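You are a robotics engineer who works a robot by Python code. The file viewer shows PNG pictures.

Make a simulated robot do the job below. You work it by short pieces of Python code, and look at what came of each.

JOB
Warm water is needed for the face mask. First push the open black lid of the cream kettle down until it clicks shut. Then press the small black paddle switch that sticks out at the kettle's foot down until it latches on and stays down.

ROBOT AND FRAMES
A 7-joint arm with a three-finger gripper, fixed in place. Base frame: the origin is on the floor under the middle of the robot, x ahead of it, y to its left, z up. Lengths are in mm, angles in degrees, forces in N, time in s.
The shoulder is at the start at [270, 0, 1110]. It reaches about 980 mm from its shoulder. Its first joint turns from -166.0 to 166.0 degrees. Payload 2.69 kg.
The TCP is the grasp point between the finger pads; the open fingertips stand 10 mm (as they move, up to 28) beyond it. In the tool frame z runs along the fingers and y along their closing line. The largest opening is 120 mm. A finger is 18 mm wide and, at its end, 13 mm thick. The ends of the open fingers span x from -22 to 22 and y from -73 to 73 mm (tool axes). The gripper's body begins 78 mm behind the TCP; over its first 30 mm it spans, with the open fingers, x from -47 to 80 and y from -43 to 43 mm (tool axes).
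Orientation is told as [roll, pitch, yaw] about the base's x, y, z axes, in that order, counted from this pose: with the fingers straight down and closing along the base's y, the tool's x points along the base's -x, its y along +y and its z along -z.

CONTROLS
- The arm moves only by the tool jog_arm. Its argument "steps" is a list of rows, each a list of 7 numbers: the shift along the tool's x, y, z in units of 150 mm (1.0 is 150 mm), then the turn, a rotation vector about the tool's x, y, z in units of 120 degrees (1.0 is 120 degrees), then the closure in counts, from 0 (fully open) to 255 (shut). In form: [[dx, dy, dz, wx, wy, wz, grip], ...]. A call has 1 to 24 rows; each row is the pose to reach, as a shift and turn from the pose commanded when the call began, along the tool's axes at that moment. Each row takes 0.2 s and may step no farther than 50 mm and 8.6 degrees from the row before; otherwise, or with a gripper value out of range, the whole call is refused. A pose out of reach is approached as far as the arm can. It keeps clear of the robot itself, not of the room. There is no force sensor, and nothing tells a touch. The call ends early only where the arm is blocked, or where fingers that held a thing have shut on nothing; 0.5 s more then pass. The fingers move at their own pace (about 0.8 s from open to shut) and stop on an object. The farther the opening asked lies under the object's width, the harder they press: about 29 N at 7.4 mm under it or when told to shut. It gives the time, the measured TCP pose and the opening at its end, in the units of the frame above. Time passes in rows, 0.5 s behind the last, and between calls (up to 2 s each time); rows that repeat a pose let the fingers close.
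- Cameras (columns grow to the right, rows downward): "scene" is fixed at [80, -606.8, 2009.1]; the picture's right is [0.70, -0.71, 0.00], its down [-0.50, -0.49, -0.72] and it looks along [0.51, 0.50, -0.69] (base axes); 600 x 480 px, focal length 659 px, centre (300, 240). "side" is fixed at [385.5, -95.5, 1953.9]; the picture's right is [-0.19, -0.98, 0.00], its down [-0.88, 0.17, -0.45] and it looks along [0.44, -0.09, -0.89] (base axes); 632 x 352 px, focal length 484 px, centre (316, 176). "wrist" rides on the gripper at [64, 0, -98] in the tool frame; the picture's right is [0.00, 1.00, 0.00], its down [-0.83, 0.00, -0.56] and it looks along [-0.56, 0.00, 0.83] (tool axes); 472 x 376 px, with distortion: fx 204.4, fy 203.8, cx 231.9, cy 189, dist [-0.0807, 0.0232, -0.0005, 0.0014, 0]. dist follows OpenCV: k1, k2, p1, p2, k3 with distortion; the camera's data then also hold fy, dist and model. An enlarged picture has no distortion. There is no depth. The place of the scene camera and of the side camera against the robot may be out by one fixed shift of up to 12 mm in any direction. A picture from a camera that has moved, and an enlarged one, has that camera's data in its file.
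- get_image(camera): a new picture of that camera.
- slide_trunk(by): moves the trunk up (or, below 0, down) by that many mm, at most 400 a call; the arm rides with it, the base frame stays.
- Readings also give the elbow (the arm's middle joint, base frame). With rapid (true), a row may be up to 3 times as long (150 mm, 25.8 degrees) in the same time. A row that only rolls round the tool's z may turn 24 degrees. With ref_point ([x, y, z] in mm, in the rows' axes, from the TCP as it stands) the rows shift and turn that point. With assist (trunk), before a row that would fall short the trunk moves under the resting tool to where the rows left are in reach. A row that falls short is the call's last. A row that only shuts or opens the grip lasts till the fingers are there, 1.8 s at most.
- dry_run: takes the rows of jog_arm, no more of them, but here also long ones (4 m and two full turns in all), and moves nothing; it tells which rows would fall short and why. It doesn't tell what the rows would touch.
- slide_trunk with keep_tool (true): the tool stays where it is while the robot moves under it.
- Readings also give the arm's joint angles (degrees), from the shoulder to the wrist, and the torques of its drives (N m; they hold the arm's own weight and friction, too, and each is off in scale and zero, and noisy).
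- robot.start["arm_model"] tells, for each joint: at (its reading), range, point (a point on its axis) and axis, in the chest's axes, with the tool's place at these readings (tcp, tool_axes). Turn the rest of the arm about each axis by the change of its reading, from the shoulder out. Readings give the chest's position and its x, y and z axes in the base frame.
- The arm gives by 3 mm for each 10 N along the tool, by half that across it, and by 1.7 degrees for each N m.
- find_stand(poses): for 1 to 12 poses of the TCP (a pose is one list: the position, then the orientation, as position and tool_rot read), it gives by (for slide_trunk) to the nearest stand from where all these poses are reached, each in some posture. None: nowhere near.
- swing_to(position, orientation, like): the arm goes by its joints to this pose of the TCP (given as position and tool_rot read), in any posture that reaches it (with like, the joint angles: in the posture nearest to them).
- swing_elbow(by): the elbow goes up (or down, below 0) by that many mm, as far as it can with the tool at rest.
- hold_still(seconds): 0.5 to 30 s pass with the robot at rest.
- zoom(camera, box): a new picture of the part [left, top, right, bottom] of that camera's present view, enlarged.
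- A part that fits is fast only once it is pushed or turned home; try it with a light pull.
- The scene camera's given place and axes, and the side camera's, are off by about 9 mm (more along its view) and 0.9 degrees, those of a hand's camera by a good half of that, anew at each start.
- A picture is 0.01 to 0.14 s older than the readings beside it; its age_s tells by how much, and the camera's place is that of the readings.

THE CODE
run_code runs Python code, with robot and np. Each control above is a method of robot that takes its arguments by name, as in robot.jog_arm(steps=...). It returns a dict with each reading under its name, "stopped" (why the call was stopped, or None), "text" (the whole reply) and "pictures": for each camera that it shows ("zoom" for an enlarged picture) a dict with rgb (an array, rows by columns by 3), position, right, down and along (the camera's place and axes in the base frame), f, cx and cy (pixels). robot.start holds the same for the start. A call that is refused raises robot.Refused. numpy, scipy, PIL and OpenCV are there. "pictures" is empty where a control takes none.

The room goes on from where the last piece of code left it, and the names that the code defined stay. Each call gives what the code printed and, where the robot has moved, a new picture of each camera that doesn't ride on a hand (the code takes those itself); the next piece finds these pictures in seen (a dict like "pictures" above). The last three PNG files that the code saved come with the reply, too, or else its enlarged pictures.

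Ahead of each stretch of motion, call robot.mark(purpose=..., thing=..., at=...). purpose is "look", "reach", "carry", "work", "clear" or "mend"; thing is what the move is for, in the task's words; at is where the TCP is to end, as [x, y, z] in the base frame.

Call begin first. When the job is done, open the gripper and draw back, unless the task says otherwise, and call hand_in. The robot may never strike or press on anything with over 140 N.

Request:
begin()

```text
The code runs in /workdir/runs/start0.
clock: 0.0
position: [459.7, 176.3, 1416.1]
tool_rot: [0.0, 0.0, 0.0]
finger_gap: 119.8
joint angles: [-49.4, -14.0, -4.4, 84.4, -1.1, 109.5, 44.8]
joint torques: [0.4, -3.98, -0.3, -8.4, -0.01, -0.01, -0.03]
elbow: [233.0, -44.3, 1501.9]
trunk travel left (down, up): [-407.0, 179.0]
chest position: [272.2, 0.1, 1107.3]
chest axes: [[1.0, -0.0002, -0.0006], [0.0002, 1.0, -0.0003], [0.0006, 0.0003, 1.0]]
at 0 s; pictures: scene, side
```

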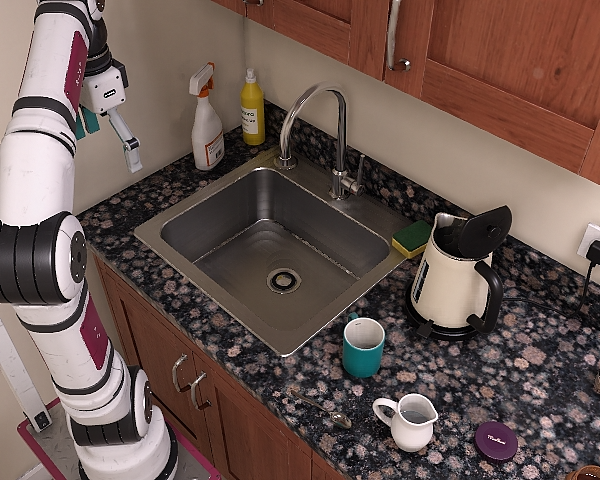

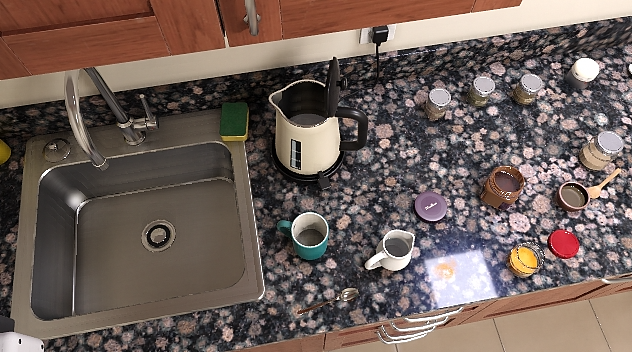

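```python
from PIL import Image
import json
print({k:v for k,v in robot.start.items() if k not in('pictures',)})
for c,p in robot.start['pictures'].items():
    print(c,{k:v for k,v in p.items() if k!='rgb'})
z1=robot.zoom(camera='scene',box=[385,190,535,360])
z2=robot.zoom(camera='side',box=[250,45,390,205])
for z in (z1,z2):
    p=z['pictures']['zoom'];print(p['rgb'].shape,{k:v for k,v in p.items() if k!='rgb'})
```

```text
{'stopped': None, 'text': 'clock: 0.0\nposition: [459.7, 176.3, 1416.1]\ntool_rot: [0.0, 0.0, 0.0]\nfinger_gap: 119.8\njoint angles: [-49.4, -14.0, -4.4, 84.4, -1.1, 109.5, 44.8]\njoint torques: [0.4, -3.98, -0.3, -8.4, -0.01, -0.01, -0.03]\nelbow: [233.0, -44.3, 1501.9]\ntrunk travel left (down, up): [-407.0, 179.0]\nchest position: [272.2, 0.1, 1107.3]\nchest axes: [[1.0, -0.0002, -0.0006], [0.0002, 1.0, -0.0003], [0.0006, 0.0003, 1.0]]', 'clock': 0.0, 'position': [459.7, 176.3, 1416.1], 'tool_rot': [0.0, 0.0, 0.0], 'finger_gap': 119.8, 'joint angles': [-49.4, -14.0, -4.4, 84.4, -1.1, 109.5, 44.8], 'joint torques': [0.4, -3.98, -0.3, -8.4, -0.01, -0.01, -0.03], 'elbow': [233.0, -44.3, 1501.9], 'trunk travel left (down, up)': [-407.0, 179.0], 'chest position': [272.2, 0.1, 1107.3], 'chest axes': [[1.0, -0.0002, -0.0006], [0.0002, 1.0, -0.0003], [0.0006, 0.0003, 1.0]], 'arm_model': {'at': [-49.44, -13.97, -4.39, 84.38, -1.14, 109.54, 44.81], 'range': [[-164.0, 164.0], [-84.0, 118.0], [-147.0, 147.0], [2.0, 147.0], [-164.0, 164.0], [-115.0, 115.0], [-172.0, 172.0]], 'point': [[-0.6, -0.3, -156.4], [-0.7, -0.4, 1.4], [-19.2, -22.0, 115.6], [-36.0, -46.0, 391.2], [29.8, 18.2, 464.8], [187.9, 175.2, 544.1], [187.9, 175.3, 474.1]], 'axis': [[0.0006, 0.0003, -1.0], [-0.7598, 0.6502, -0.0002], [-0.1576, -0.1838, 0.9703], [-0.7092, 0.7048, 0.0183], [0.6684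, 0.6639, 0.3352], [-0.7046, 0.7096, -0.0005], [0.0009, 0.0002, -1.0]], 'slides': [False, False, False, False, False, False, False], 'tcp': [188.1, 175.3, 308.7], 'tool_axes': [[-1.0, 0.0002, -0.0009], [0.0002, 1.0, 0.0002], [0.0009, 0.0002, -1.0]]}}
scene {'position': array([  80. , -606.8, 2009.1]), 'right': array([ 0.6992, -0.7149,  0.    ]), 'down': array([-0.4967, -0.4858, -0.7192]), 'along': array([ 0.5142,  0.5029, -0.6948]), 'f': 659.4, 'cx': 300.0, 'cy': 240.0, 'age_s': 0.057}
wrist {'position': array([ 396.3,  176.9, 1513. ]), 'right': array([-0.0038,  1.    , -0.0017]), 'down': array([0.8317, 0.004 , 0.5552]), 'along': array([ 5.552e-01,  7.000e-04, -8.317e-01]), 'f': 204.4, 'cx': 231.9, 'cy': 189.0, 'fy': 203.8, 'dist': array([-0.0807,  0.0232, -0.0005,  0.0014,  0.    ]), 'model': 'radial', 'age_s': 0.023}
side {'position': array([ 385.5,  -95.5, 1953.9]), 'right': array([-0.1918, -0.9814,  0.    ]), 'down': array([-0.8762,  0.1712, -0.4504]), 'along': array([ 0.4421, -0.0864, -0.8928]), 'f': 483.6, 'cx': 316.0, 'cy': 176.0, 'age_s': 0.076}
(480, 600, 3) {'position': array([  80. , -606.8, 2009.1]), 'right': array([ 0.6992, -0.7149,  0.    ]), 'down': array([-0.4967, -0.4858, -0.7192]), 'along': array([ 0.5142,  0.5029, -0.6948]), 'f': 1861.8, 'cx': -151.8, 'cy': 141.2, 'age_s': 0.057}
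(352, 632, 3) {'position': array([ 385.5,  -95.5, 1953.9]), 'right': array([-0.1918, -0.9814,  0.    ]), 'down': array([-0.8762,  0.1712, -0.4504]), 'along': array([ 0.4421, -0.0864, -0.8928]), 'f': 1063.8, 'cx': 307.2, 'cy': 288.2, 'age_s': 0.076}
at 0 s; pictures: 002_zoom.png, 003_zoom.png
```

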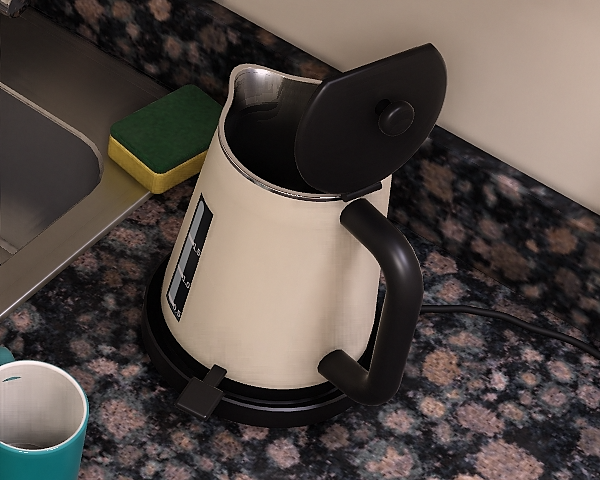

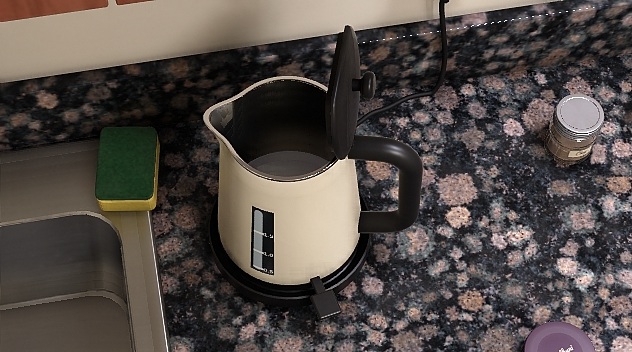

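```python
Z={}
def zoom(name,cam,box):
    p=robot.zoom(camera=cam,box=box)['pictures']['zoom']; Z[name]=p
    Image.fromarray(p['rgb']).resize((p['rgb'].shape[1]*2,p['rgb'].shape[0]*2),Image.LANCZOS).save(name+'.png')
    return p
zoom('sa','scene',[425,195,525,275])
zoom('da','side',[262,50,372,135])
Image.fromarray(robot.start['pictures']['wrist']['rgb']).resize((944,752),Image.LANCZOS).save('w0.png')
```

```text
at 0 s; pictures: sa.png, da.png, w0.png
```

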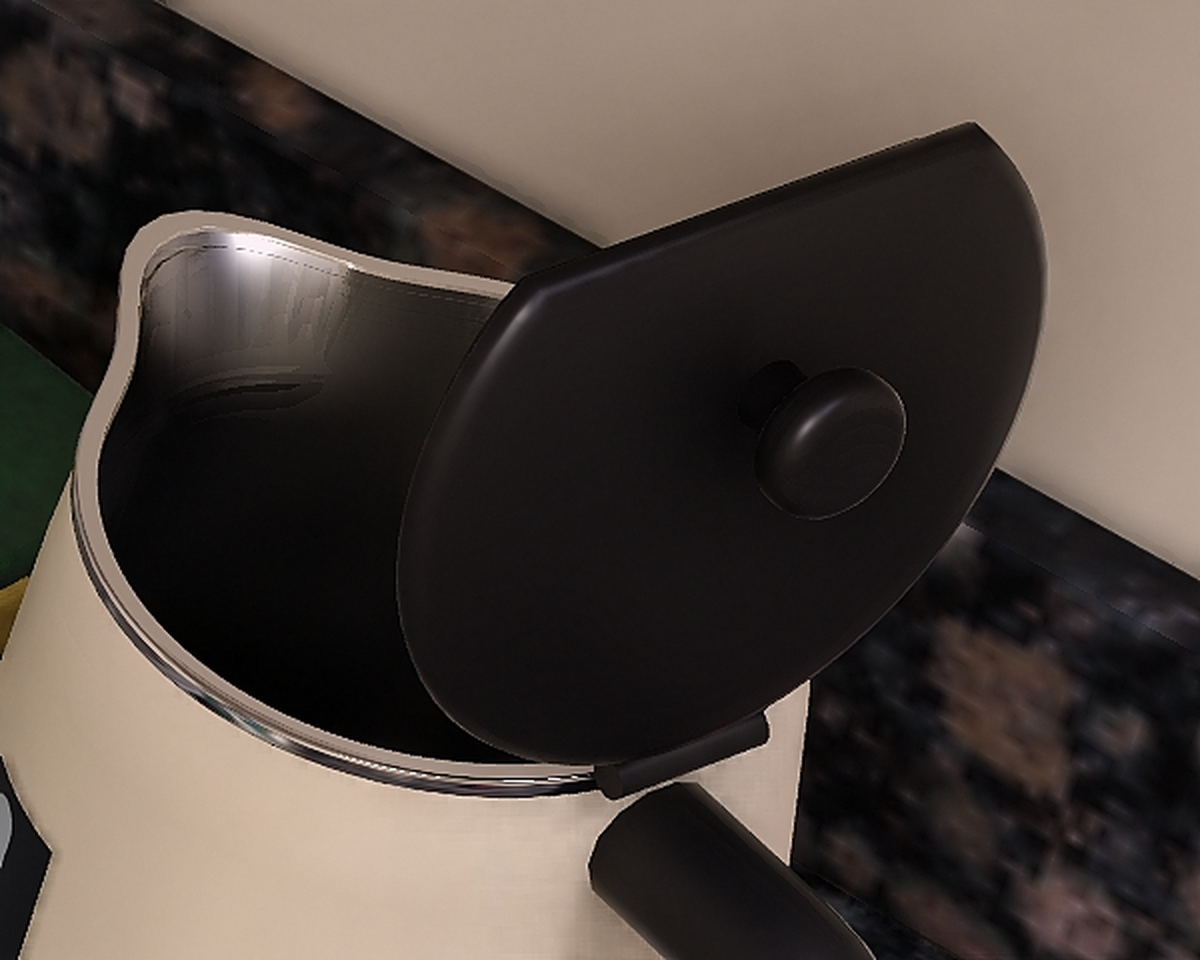

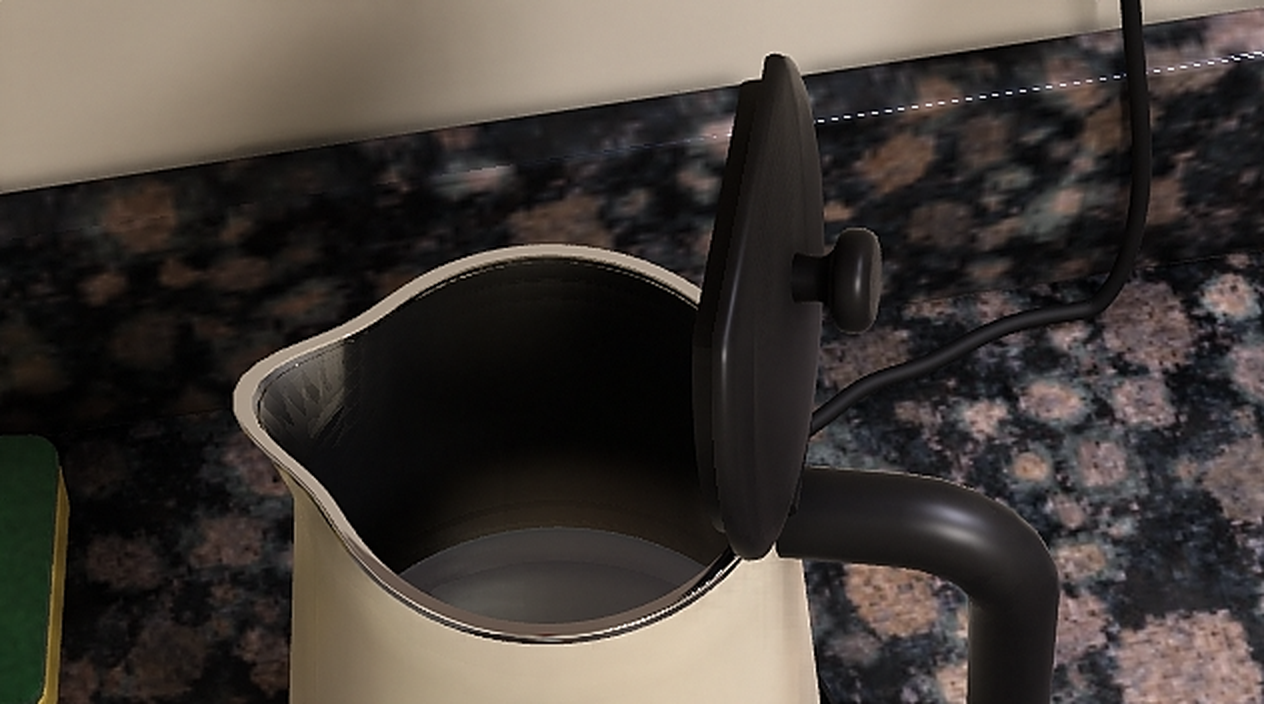

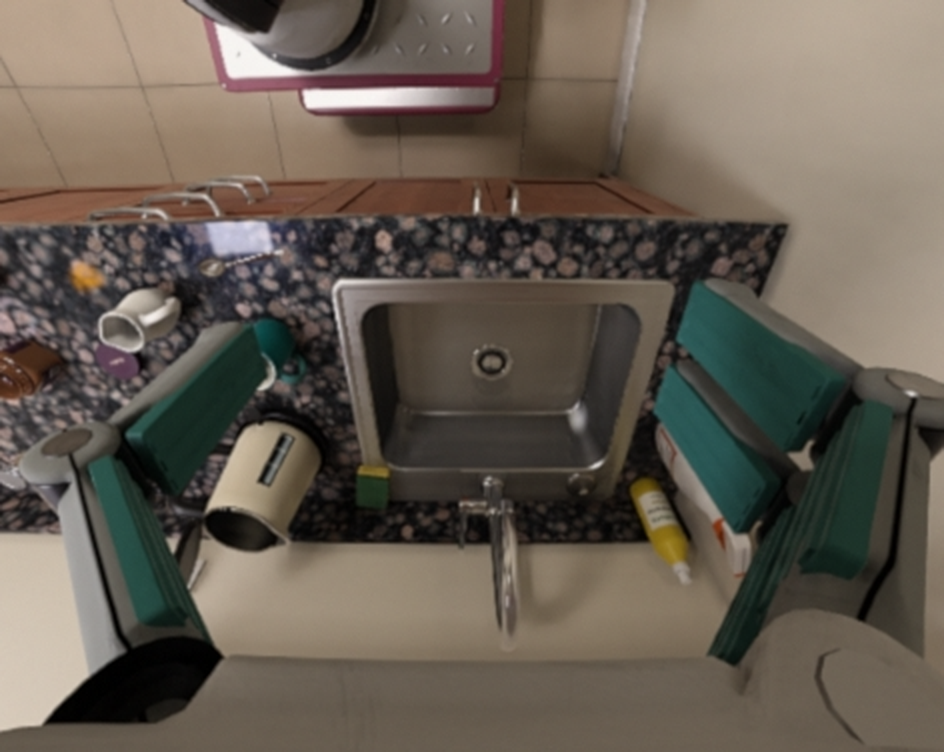

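```python
zoom('sb','scene',[385,280,485,360])
zoom('db','side',[262,130,372,200])
zoom('wa','wrist',[70,195,190,305])
```

```text
at 0 s; pictures: sb.png, db.png, wa.png
```

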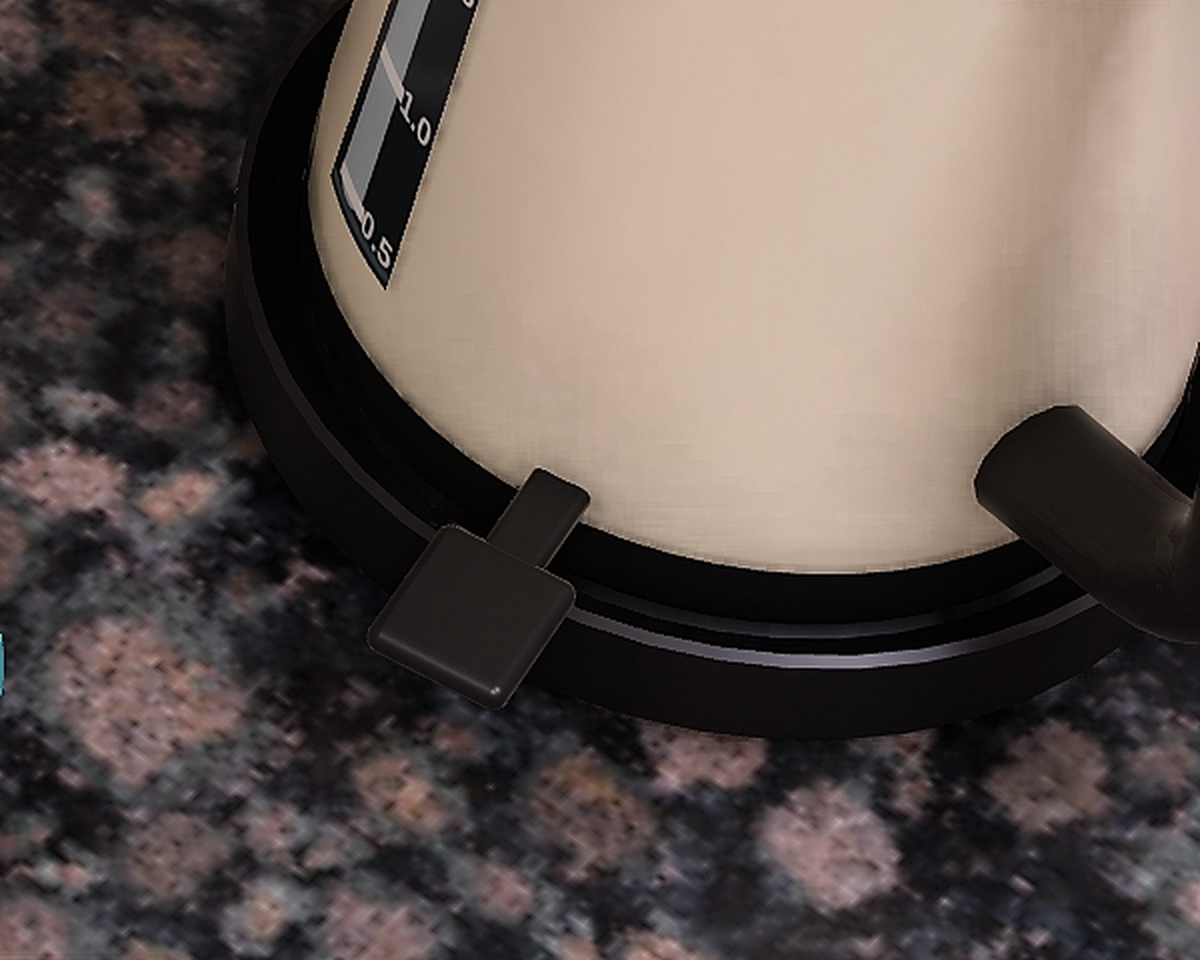

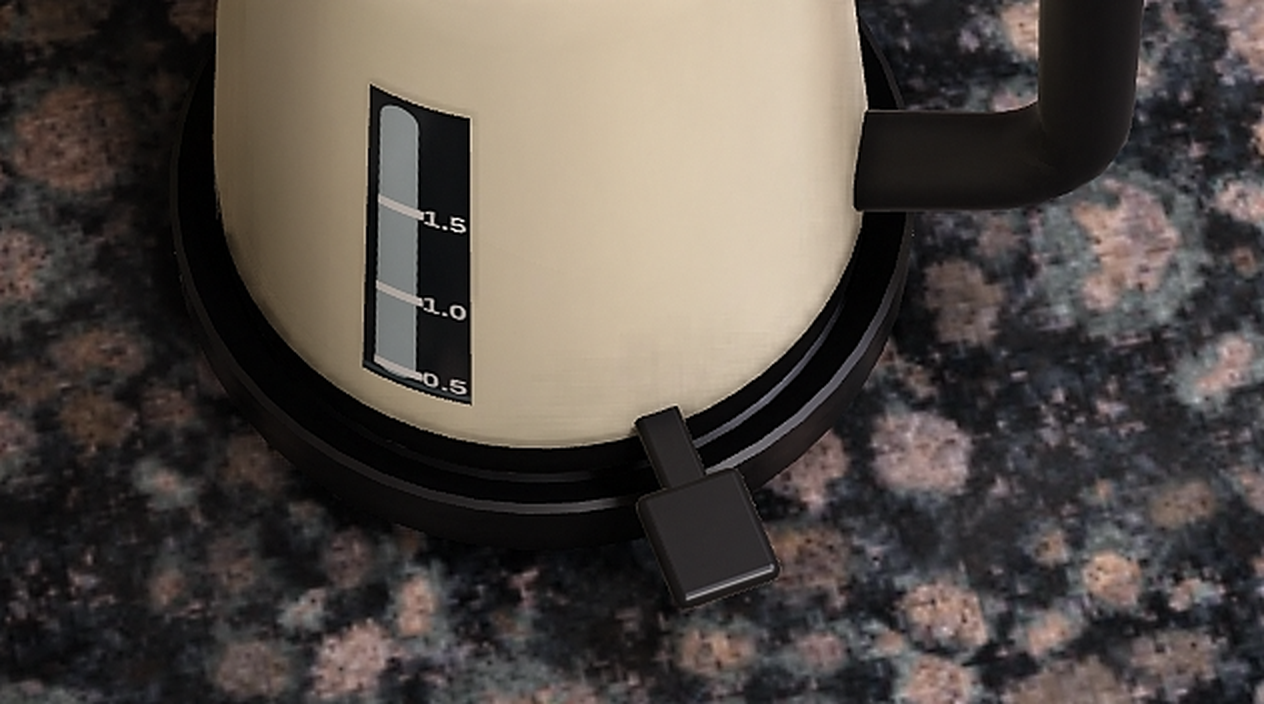

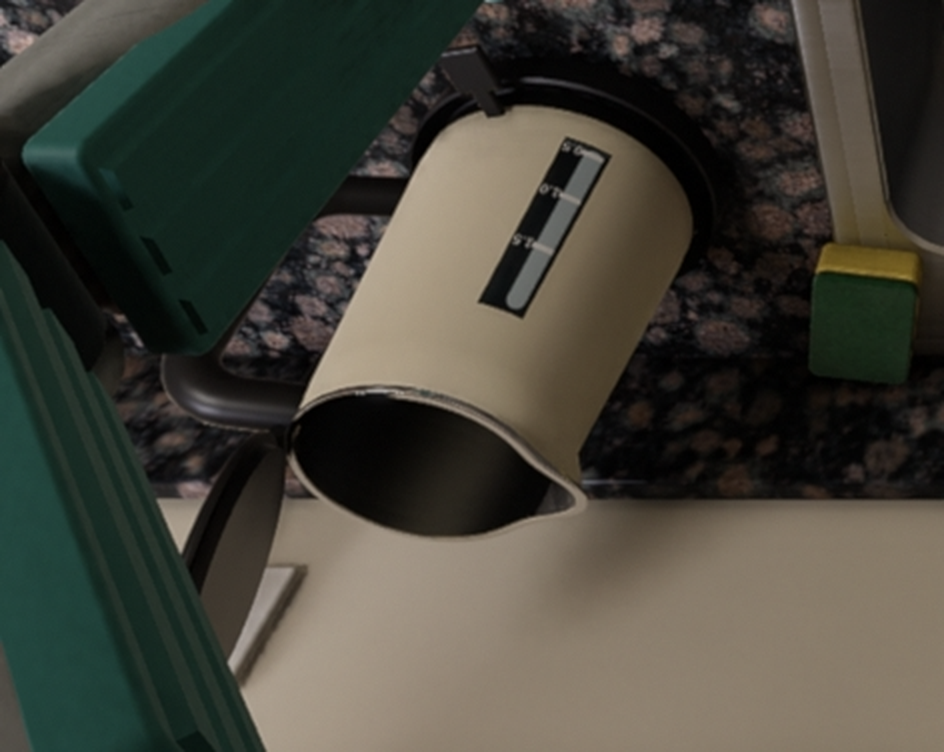

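```python
np.set_printoptions(precision=1,suppress=True)
def ray(p,u,v,s=2):
    u/=s;v/=s
    d=p['along']+p['right']*(u-p['cx'])/p['f']+p['down']*(v-p['cy'])/p.get('fy',p['f'])
    return np.array(p['position'],float),d/np.linalg.norm(d)
def tri(obs):
    A=np.zeros((3,3));b=np.zeros(3);rs=[]
    for n,u,v in obs:
        o,d=ray(Z[n],u,v);M=np.eye(3)-np.outer(d,d);A+=M;b+=M@o;rs.append((o,M))
    X=np.linalg.solve(A,b)
    return X,np.array([np.linalg.norm(M@(X-o)) for o,M in rs])
def proj(p,X,s=2):
    q=np.array(X)-p['position'];z=q@p['along']
    return s*np.stack([p['cx']+p['f']*(q@p['right'])/z,p['cy']+p.get('fy',p['f'])*(q@p['down'])/z],-1)
def onz(n,u,v,z):
    o,d=ray(Z[n],u,v);return o+d*(z-o[2])/d[2]
print({k:v for k,v in Z['wa'].items() if k!='rgb'})
F={'gaugeBR':[('sb',386,290),('db',472,405),('wa',565,137)],
'gaugeBL':[('sb',331,176),('db',363,365),('wa',611,155)],
'pad_root_R':[('sb',590,493),('db',679,406),('wa',487,116)],
'pad_root_L':[('sb',538,467),('db',636,419),('wa',505,111)],
'pad_tip_R':[('sb',498,697),('db',777,570),('wa',441,54)],
'pad_tip_L':[('sb',370,636),('db',684,600),('wa',476,47)],
'pad_in_R':[('sb',575,588),('db',738,467)],
'pad_in_L':[('sb',445,524),('db',638,498)],
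'spout':[('sa',152,222),('da',234,402),('wa',587,503)],
'lid_far':[('sa',975,124),('da',778,55)],
'lid_near':[('sa',527,282),('da',718,346)],
'knob':[('sa',842,452),('da',876,281)],
'gaugeTR':[('db',471,118),('wa',478,301)],
'gaugeTL':[('db',370,84),('wa',523,318)],
}
for k,o in F.items():
    print(k,*tri(o),'| 2:',*tri(o[:2]))
```

```text
{'position': array([ 396.3,  176.9, 1513. ]), 'right': array([-0.,  1., -0.]), 'down': array([0.8, 0. , 0.6]), 'along': array([ 0.6,  0. , -0.8]), 'f': 650.3, 'cx': 578.4, 'cy': -19.3, 'age_s': 0.023}
gaugeBR [ 893.6 -157.9  957.4] [3.6 6.5 4.1] | 2: [ 892.5 -158.4  963. ] [4.7 4.7]
gaugeBL [ 908.3 -135.   957. ] [3.8 7.  4.7] | 2: [ 907.3 -135.5  962.7] [5. 5.]
pad_root_R [ 889.6 -205.9  945.8] [3.5 6.9 5.2] | 2: [ 888.8 -206.1  952.1] [4.6 4.6]
pad_root_L [ 888.5 -195.7  944.2] [3.4 7.2 6.2] | 2: [ 888.1 -195.9  950.8] [4.6 4.6]
pad_tip_R [ 845.1 -219.8  944. ] [3.5 6.5 4.3] | 2: [ 844.5 -220.1  949.3] [4.7 4.7]
pad_tip_L [ 839.5 -197.4  945.9] [3.8 7.5 5.1] | 2: [ 840.2 -197.3  949.8] [5.4 5.4]
pad_in_R [ 870.8 -216.3  951.5] [4.8 4.8] | 2: [ 870.8 -216.3  951.5] [4.8 4.8]
pad_in_L [ 867.4 -192.1  950.8] [5.1 5.1] | 2: [ 867.4 -192.1  950.8] [5.1 5.1]
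spout [ 991.9 -110.6 1119.5] [3.8 5.2 1.8] | 2: [ 986.9 -112.4 1126.4] [4.1 4.1]
lid_far [ 980.9 -247.2 1233.8] [3.6 3.6] | 2: [ 980.9 -247.2 1233.8] [3.6 3.6]
lid_near [ 906.3 -217.9 1230.8] [2.8 2.8] | 2: [ 906.3 -217.9 1230.8] [2.8 2.8]
knob [ 933.1 -260.9 1207.6] [3.7 3.7] | 2: [ 933.1 -260.9 1207.6] [3.7 3.7]
gaugeTR [ 914.1 -167.9 1057.3] [2.8 2.8] | 2: [ 914.1 -167.9 1057.3] [2.8 2.8]
gaugeTL [ 926.6 -148.2 1057.4] [2.8 2.8] | 2: [ 926.6 -148.2 1057.4] [2.8 2.8]
at 0 s; pictures: none, as the robot has not moved
```

```python
zoom('sc','scene',[330,0,600,216])
zoom('dc','side',[170,0,470,167])
zoom('wb','wrist',[30,100,280,300])
```

```text
at 0 s; pictures: sc.png, dc.png, wb.png
```

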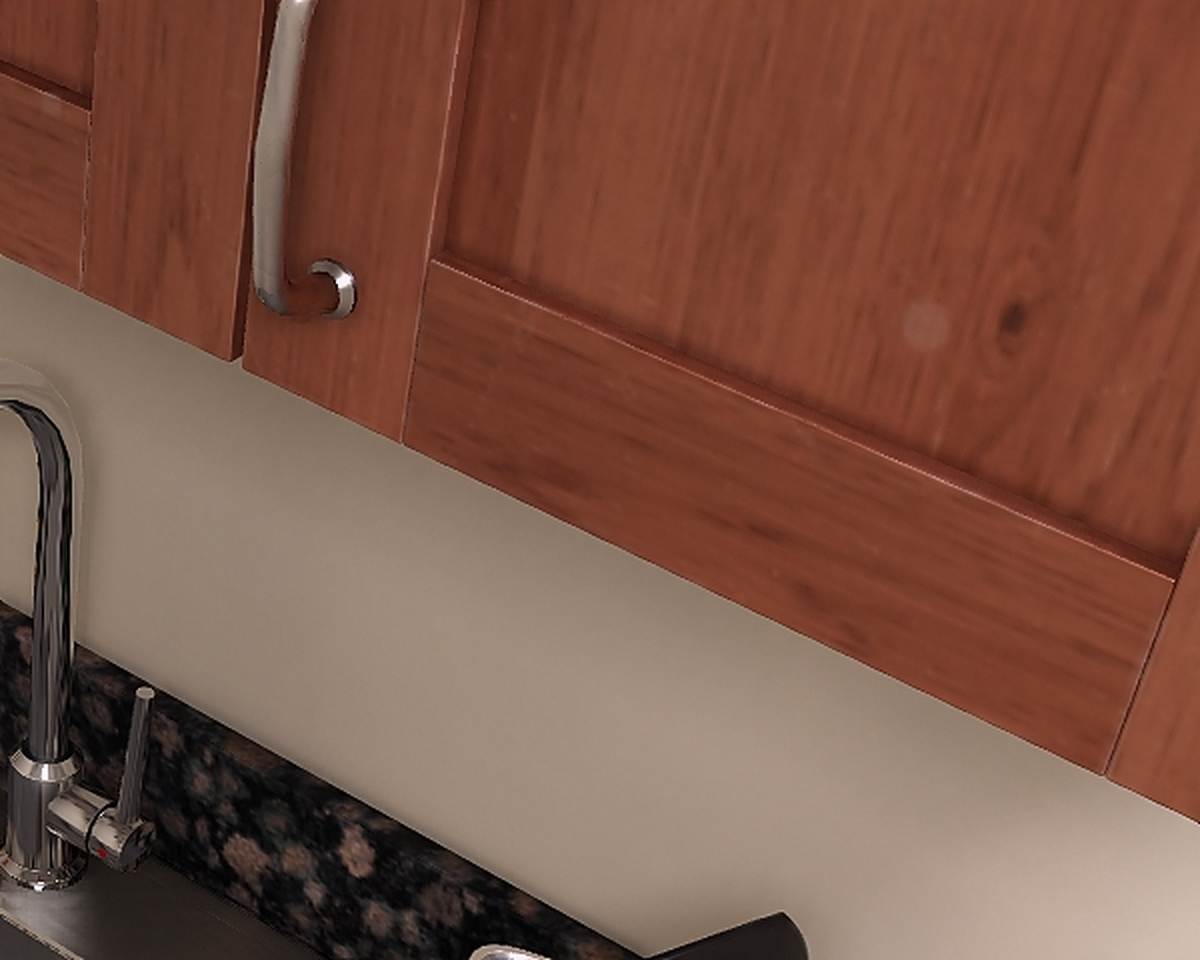

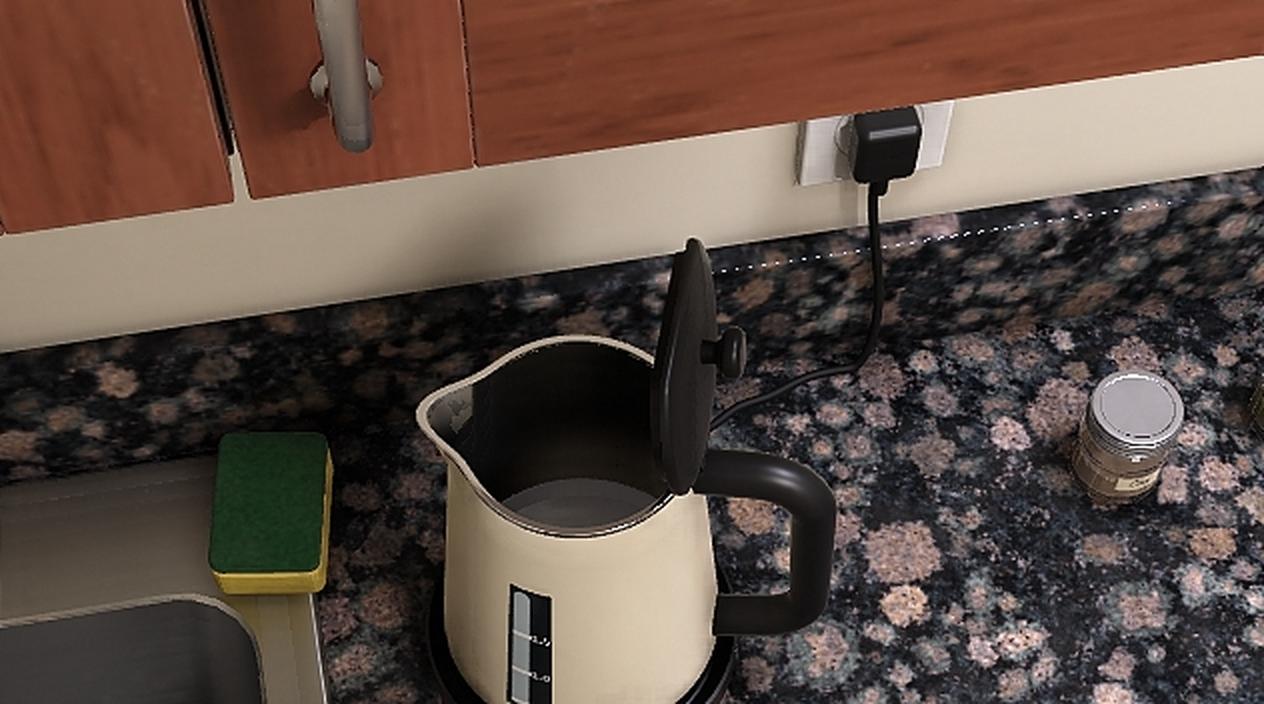

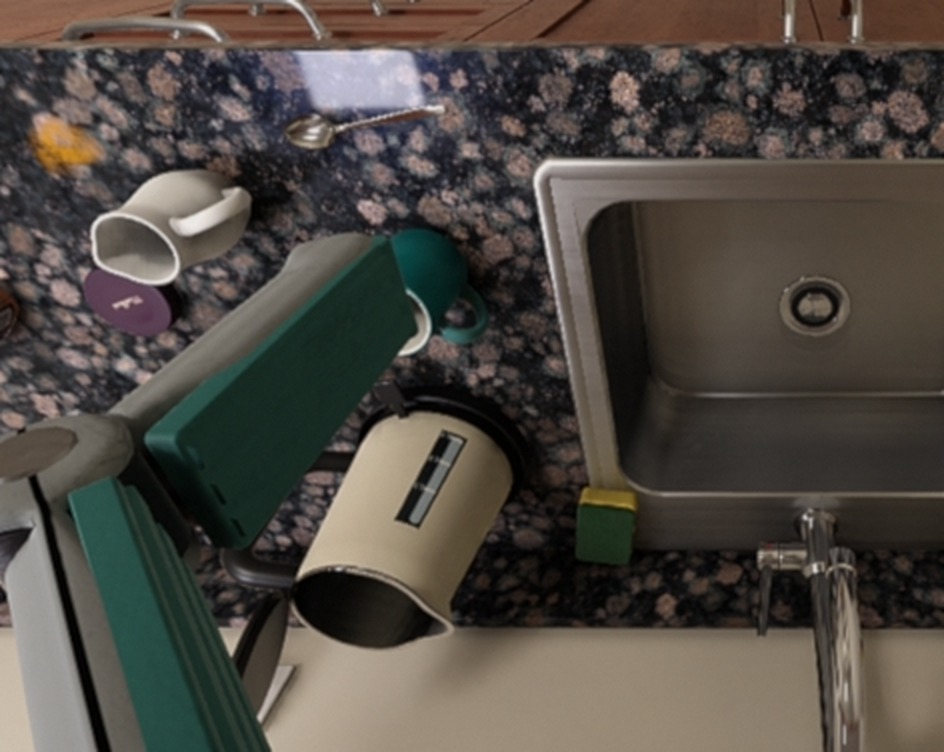

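```python
print(tri([('sc',243,367),('dc',250,199)]),tri([('sc',403,443),('dc',475,167)]),tri([('sc',272,305),('dc',356,148)]))
zoom('sd','scene',[250,240,530,470])
zoom('dd','side',[130,160,460,330])
```

```text
(array([ 822.5,  -67.5, 1474.5]), array([2.6, 2.6])) (array([ 822.5, -136.6, 1474. ]), array([2.5, 2.5])) (array([ 788.4, -101.1, 1525.5]), array([2.4, 2.4]))
at 0 s; pictures: sd.png, dd.png
```

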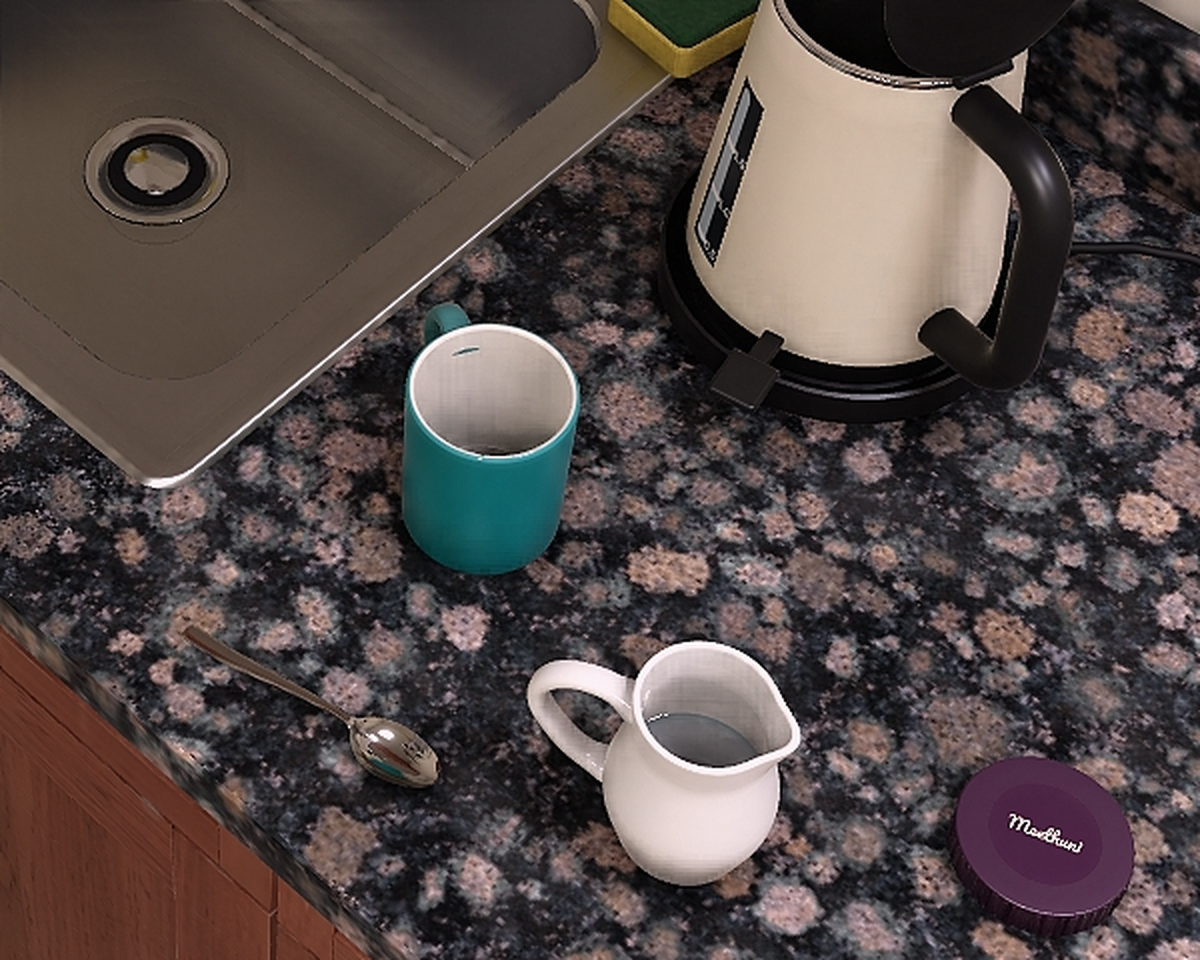

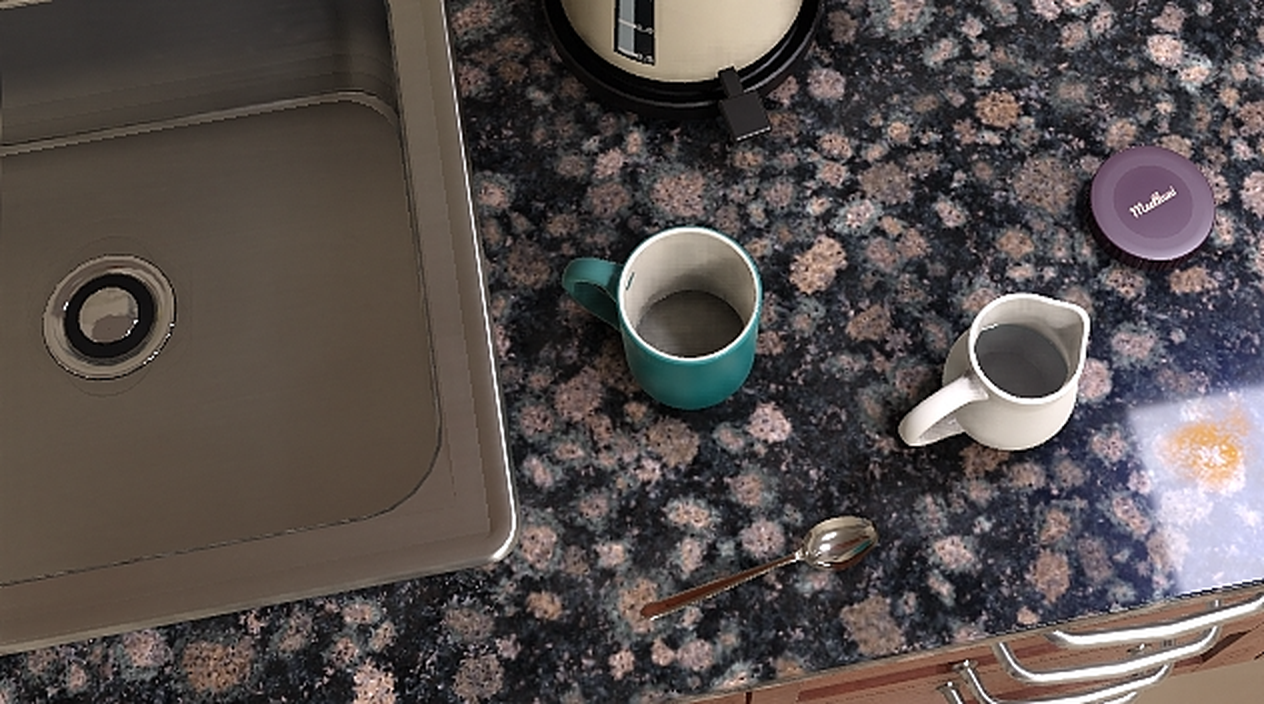

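```python
from scipy.optimize import least_squares
from scipy.spatial.transform import Rotation as Rot
F.update({'drain':[('sd',156,170),('dd',109,316),('wb',814,306)],
'cap':[('sd',1046,834),('dd',1153,201),('wb',127,303)],
'spoon_tip':[('sd',186,632),('dd',642,612),('wb',444,108)],
'spoon_neck':[('sd',352,721),('dd',802,556),('wb',334,128)],
'mug':[('sd',494,391),('dd',690,293)],
'jug':[('sd',708,707),('dd',1026,347),('wb',138,247)],
'c1':[('sd',464,627),('dd',768,423),('wb',372,211)],
'c2':[('sd',668,570),('dd',818,264)],
'c3':[('sd',131,547),('dd',545,604),('wb',514,127)],
'c4':[('sb',830,845),('db',920,452)],
'cab1':[('sc',243,367),('dc',250,199)],'cab2':[('sc',403,443),('dc',475,167)]})
Z0={k:dict(v) for k,v in Z.items()}
def camid(n): return {'s':0,'d':1,'w':2}[n[0]]
def corr(p,x):
    # x: shift (camera axes), rotation (camera axes, deg)
    B=np.stack([p['right'],p['down'],p['along']],1)
    q=dict(p);q['position']=p['position']+B@x[:3]
    B2=B@Rot.from_rotvec(np.radians(x[3:])).as_matrix()
    q['right'],q['down'],q['along']=B2.T
    return q
loose={'spout':4,'lid_near':4,'knob':4,'pad_tip_R':2,'pad_tip_L':2,'jug':2,'lid_far':2}
def ba():
    global CX,P
    names=list(F)
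    for n in Z0: Z[n]=Z0[n]
    x0=np.concatenate([np.zeros(18)]+[tri(F[k])[0] for k in names])
    def res(x):
        c=x[:18].reshape(3,6);r=[]
        for i in range(3):
            s=1 if i<2 else .55
            r+=list(c[i,:3]/(np.array([6,6,9])*s))+list(c[i,3:]/(.55*s))
        C={n:corr(Z0[n],c[camid(n)]) for n in Z0}
        X=dict(zip(names,x[18:].reshape(-1,3)))
        for k in names:
            for n,u,v in F[k]:
                r+=list((proj(C[n],X[k])-[u,v])/(2*loose.get(k,1)))
        zs=[X[k][2] for k in names if k[0]=='c' and k[1:].isdigit()]
        r+=list((np.array(zs)-np.mean(zs))/0.5)
        return np.array(r)
    s=least_squares(res,x0,loss='soft_l1')
    CX=s.x[:18].reshape(3,6);P=dict(zip(names,s.x[18:].reshape(-1,3)))
    for n in Z0: Z[n]=corr(Z0[n],CX[camid(n)])
    print(np.round(CX,2).tolist())
    for k in names: print(k,P[k],tri(F[k])[1])
ba()
# rim fit (outer top edge)
rimS=[(76,480),(88,540),(130,612),(200,680),(300,738),(420,772),(520,780),(590,775),(500,281),(430,271)]
rimD=[(420,274),(480,251),(550,243),(620,252),(690,285),(735,552),(690,597),(620,628),(550,636),(480,626),(420,602),(375,565)]
def rr(x):
    return [np.linalg.norm(onz(n,u,v,x[2])[:2]-x[:2])-x[3] for n,L in(('sa',rimS),('da',rimD)) for u,v in L]
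s=least_squares(rr,[960,-180,1120,60]);print(s.x,np.array(s.fun));rim=s.x
print('hinge',onz('sa',603,782,rim[2]+3),onz('sa',762,726,rim[2]+3))
```

```text
[[0.34, -1.24, 0.47, -0.04, -0.31, 0.07], [-0.78, 3.05, -9.63, -0.62, -0.2, -0.36], [-0.6, 0.29, 2.41, -0.1, -0.03, 0.16]]
gaugeBR [ 880.9 -152.5  964.3] [0.4 0.5 0.8]
gaugeBL [ 895.5 -129.6  964.1] [0.3 0.4 0.3]
pad_root_R [ 877.3 -200.1  953.2] [0.3 0.3 0.3]
pad_root_L [ 876.5 -189.9  952. ] [0.9 0.3 1.2]
pad_tip_R [ 833.1 -214.2  951. ] [0.3 0.9 1.1]
pad_tip_L [ 828.  -191.8  952.3] [0.7 0.5 0.3]
pad_in_R [ 859.  -210.6  953.5] [0. 0.]
pad_in_L [ 855.5 -186.4  952.7] [0.3 0.3]
spout [ 978.7 -105.9 1124.2] [0.7 0.6 1.1]
lid_far [ 974.1 -241.3 1231.1] [0.3 0.3]
lid_near [ 899.1 -212.5 1229.3] [0.6 0.6]
knob [ 925.3 -255.2 1206. ] [0.4 0.4]
gaugeTR [ 892.9 -157.4 1072.8] [0.1 0.1]
gaugeTL [ 904.4 -137.8 1073.8] [0. 0.]
drain [869.5 237.4 746.8] [0.5 0.5 1. ]
cap [ 752.4 -433.3  930.1] [0.4 0.1 0.3]
spoon_tip [572.8 -90.7 914.5] [0.5 1.3 0.9]
spoon_neck [ 585.6 -182.1  926.7] [0.6 0.5 0.4]
mug [ 718.9 -144.7 1007.8] [0. 0.]
jug [ 654.  -315.5 1010.9] [0.5 0.8 1.2]
c1 [ 665.6 -180.2  912.6] [0.5 0.8 0.4]
c2 [ 756.4 -228.6  912.6] [0.3 0.3]
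c3 [588.3 -37.8 912.6] [0.2 0.3 0.3]
c4 [ 874.4 -259.1  912.6] [0. 0.]
cab1 [ 819.   -61.5 1471.4] [0.1 0.1]
cab2 [ 818.5 -131.6 1471.5] [0. 0.]
[ 954.8 -182.2 1123.3   59.3] [ 0.4  0.1 -0.3 -0.2  0.3  0.1  0.   0.1  0.   0.1  0.6  0.4  0.1 -0.
 -0.9 -0.9  0.6  0.9  0.5 -0.1 -0.4 -1.4]
hinge [ 918.6 -234.9 1126.3] [ 946.2 -245.7 1126.3]
at 0 s; pictures: none, as the robot has not moved
```

```python
from scipy.spatial.transform import Slerp
R0=np.diag([-1.,1,-1]);ez=np.array([0,0,1.])
def R_of(rpy): return Rot.from_euler('xyz',rpy,degrees=True).as_matrix()@R0
def rpy_of(R): return Rot.from_matrix(R@R0.T).as_euler('xyz',degrees=True)
cmd=[np.array(robot.start['position']),R_of(robot.start['tool_rot'])]
def rows(poses):
    p0,Rc=cmd
    return [[*map(float,Rc.T@(p-p0)/150),*map(float,Rot.from_matrix(Rc.T@R).as_rotvec(degrees=True)/120),int(g)] for p,R,g in poses]
def go(poses):
    global last
    last=robot.jog_arm(steps=rows(poses));print(last['text'])
    if last['stopped'] is None: cmd[:]=[poses[-1][0],poses[-1][1]]
    else: cmd[:]=[np.array(last['position']),R_of(last['tool_rot'])]
    print('aim',poses[-1][0],rpy_of(poses[-1][1]))
    return last
def slantR(az,sl):
    az,sl=np.radians([az,sl]);d=np.array([np.cos(az),np.sin(az),0])
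    z=d*np.sin(sl)-ez*np.cos(sl);x=np.cross(ez,d)
    return np.stack([x,np.cross(z,x),z],1)
def ease(n,ramp=3):
    w=np.array([min(1,(i+.6)/ramp,(n-i-.4)/ramp) for i in range(n)]);return np.minimum(np.cumsum(w)/w.sum(),1)
def bez(pts,fr):
    t=np.linspace(0,1,400)[:,None];Q=[np.array(p,float)[None] for p in pts]
    while len(Q)>1: Q=[a*(1-t)+b*t for a,b in zip(Q,Q[1:])]
    Q=Q[0];L=np.r_[0,np.cumsum(np.linalg.norm(np.diff(Q,axis=0),axis=1))]
    return np.stack([np.interp(fr*L[-1],L,Q[:,i]) for i in range(3)],1)
H=np.array([932.5,-240.3,1126.]);az=-21.
h=np.array([np.cos(np.radians(az)),np.sin(np.radians(az)),0]);sv=np.cross(ez,h)
RL=slantR(az,48)
tipL=np.array([0,-13,28.])   # lower end edge of the single finger, shut
pre=H-36*h-42*sv+84*ez-RL@tipL
print(pre,rpy_of(RL))
n=22
ps=bez([cmd[0],cmd[0]+[70,-200,-20],pre-170*h+50*ez,pre],ease(n,5))
sl=Slerp([0,1],Rot.from_matrix([cmd[1],RL]))
fr=np.r_[ease(n-3,3),1,1,1]
reach=[(p,sl(f).as_matrix(),min(255,round(255*(i+1)/10))) for i,(p,f) in enumerate(zip(ps,fr))]
print(ps)
print(robot.dry_run(steps=rows(reach))['text'])
RP=slantR(5,18)
print(robot.find_stand(poses=[[*pre,*rpy_of(RL)],[*(H-36*h+88*sv+5*ez-RL@tipL),*rpy_of(RL)],[*(np.array([840,-201,935])-RP@tipL),*rpy_of(RP)]])['text'])
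```

```text
[ 872.5 -262.3 1238.4] [  48.    0. -111.]
[[ 461.2  172.1 1415.7]
 [ 465.3  160.9 1414.4]
 [ 472.5  142.9 1411.9]
 [ 483.3  118.5 1407.9]
 [ 498.4   88.1 1401.7]
 [ 516.4   56.1 1393.8]
 [ 535.8   25.3 1384.9]
 [ 556.5   -4.5 1375.2]
 [ 578.3  -33.1 1364.7]
 [ 601.2  -60.7 1353.7]
 [ 625.2  -87.1 1342.2]
 [ 650.2 -112.5 1330.3]
 [ 676.1 -136.7 1318.1]
 [ 702.9 -159.8 1305.7]
 [ 730.8 -181.6 1293.2]
 [ 759.6 -202.1 1280.7]
 [ 789.5 -221.2 1268.4]
 [ 817.9 -237.3 1257.4]
 [ 840.9 -248.7 1249. ]
 [ 857.9 -256.3 1243.2]
 [ 868.5 -260.7 1239.7]
 [ 872.5 -262.3 1238.4]]
every row is in reach
by: 0.0
at 0 s; pictures: scene, side
```

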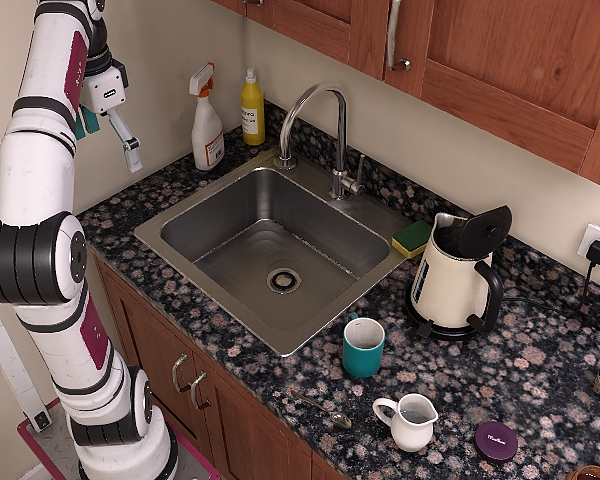

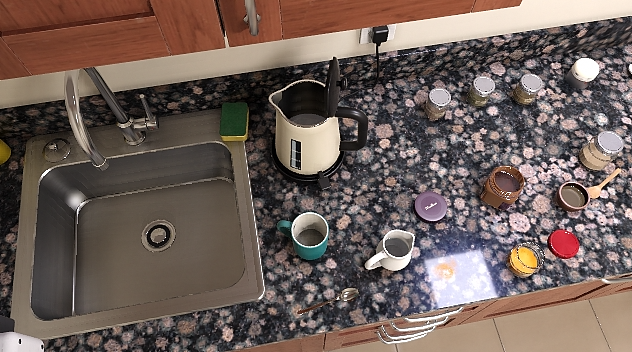

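```python
robot.mark(purpose='reach',thing='open black lid of the cream kettle',at=[float(v) for v in pre])
r=go(reach)
print(r['pictures'].keys())
def zoomc(name,cam,box):
    p=zoom(name,cam,box);Z0[name]=p;Z[name]=corr(p,CX[camid(name)]);return Z[name]
zoomc('se','scene',[420,165,545,265])
zoomc('de','side',[270,50,430,140])
zoomc('we','wrist',[132,60,332,220])
```

```text
clock: 5.4
position: [874.9, -262.7, 1238.2]
tool_rot: [47.8, 0.0, -110.8]
finger_gap: 0.0
joint angles: [-9.4, 19.6, -43.9, 94.0, 40.9, 28.0, 54.8]
joint torques: [0.21, -15.33, -3.2, -10.01, 0.25, -0.94, -0.01]
elbow: [429.3, -1.1, 1470.1]
joints allow a turn about the tool's z of: [130.0, -310.0]
trunk travel left (down, up): [-407.0, 179.0]
chest position: [272.6, -0.3, 1107.1]
chest axes: [[1.0, 0.0, -0.0008], [0.0, 1.0, 0.0001], [0.0008, -0.0001, 1.0]]
aim [ 872.5 -262.3 1238.4] [  48.    0. -111.]
dict_keys([])
at 5 s; pictures: scene, side, se.png, de.png, we.png
```

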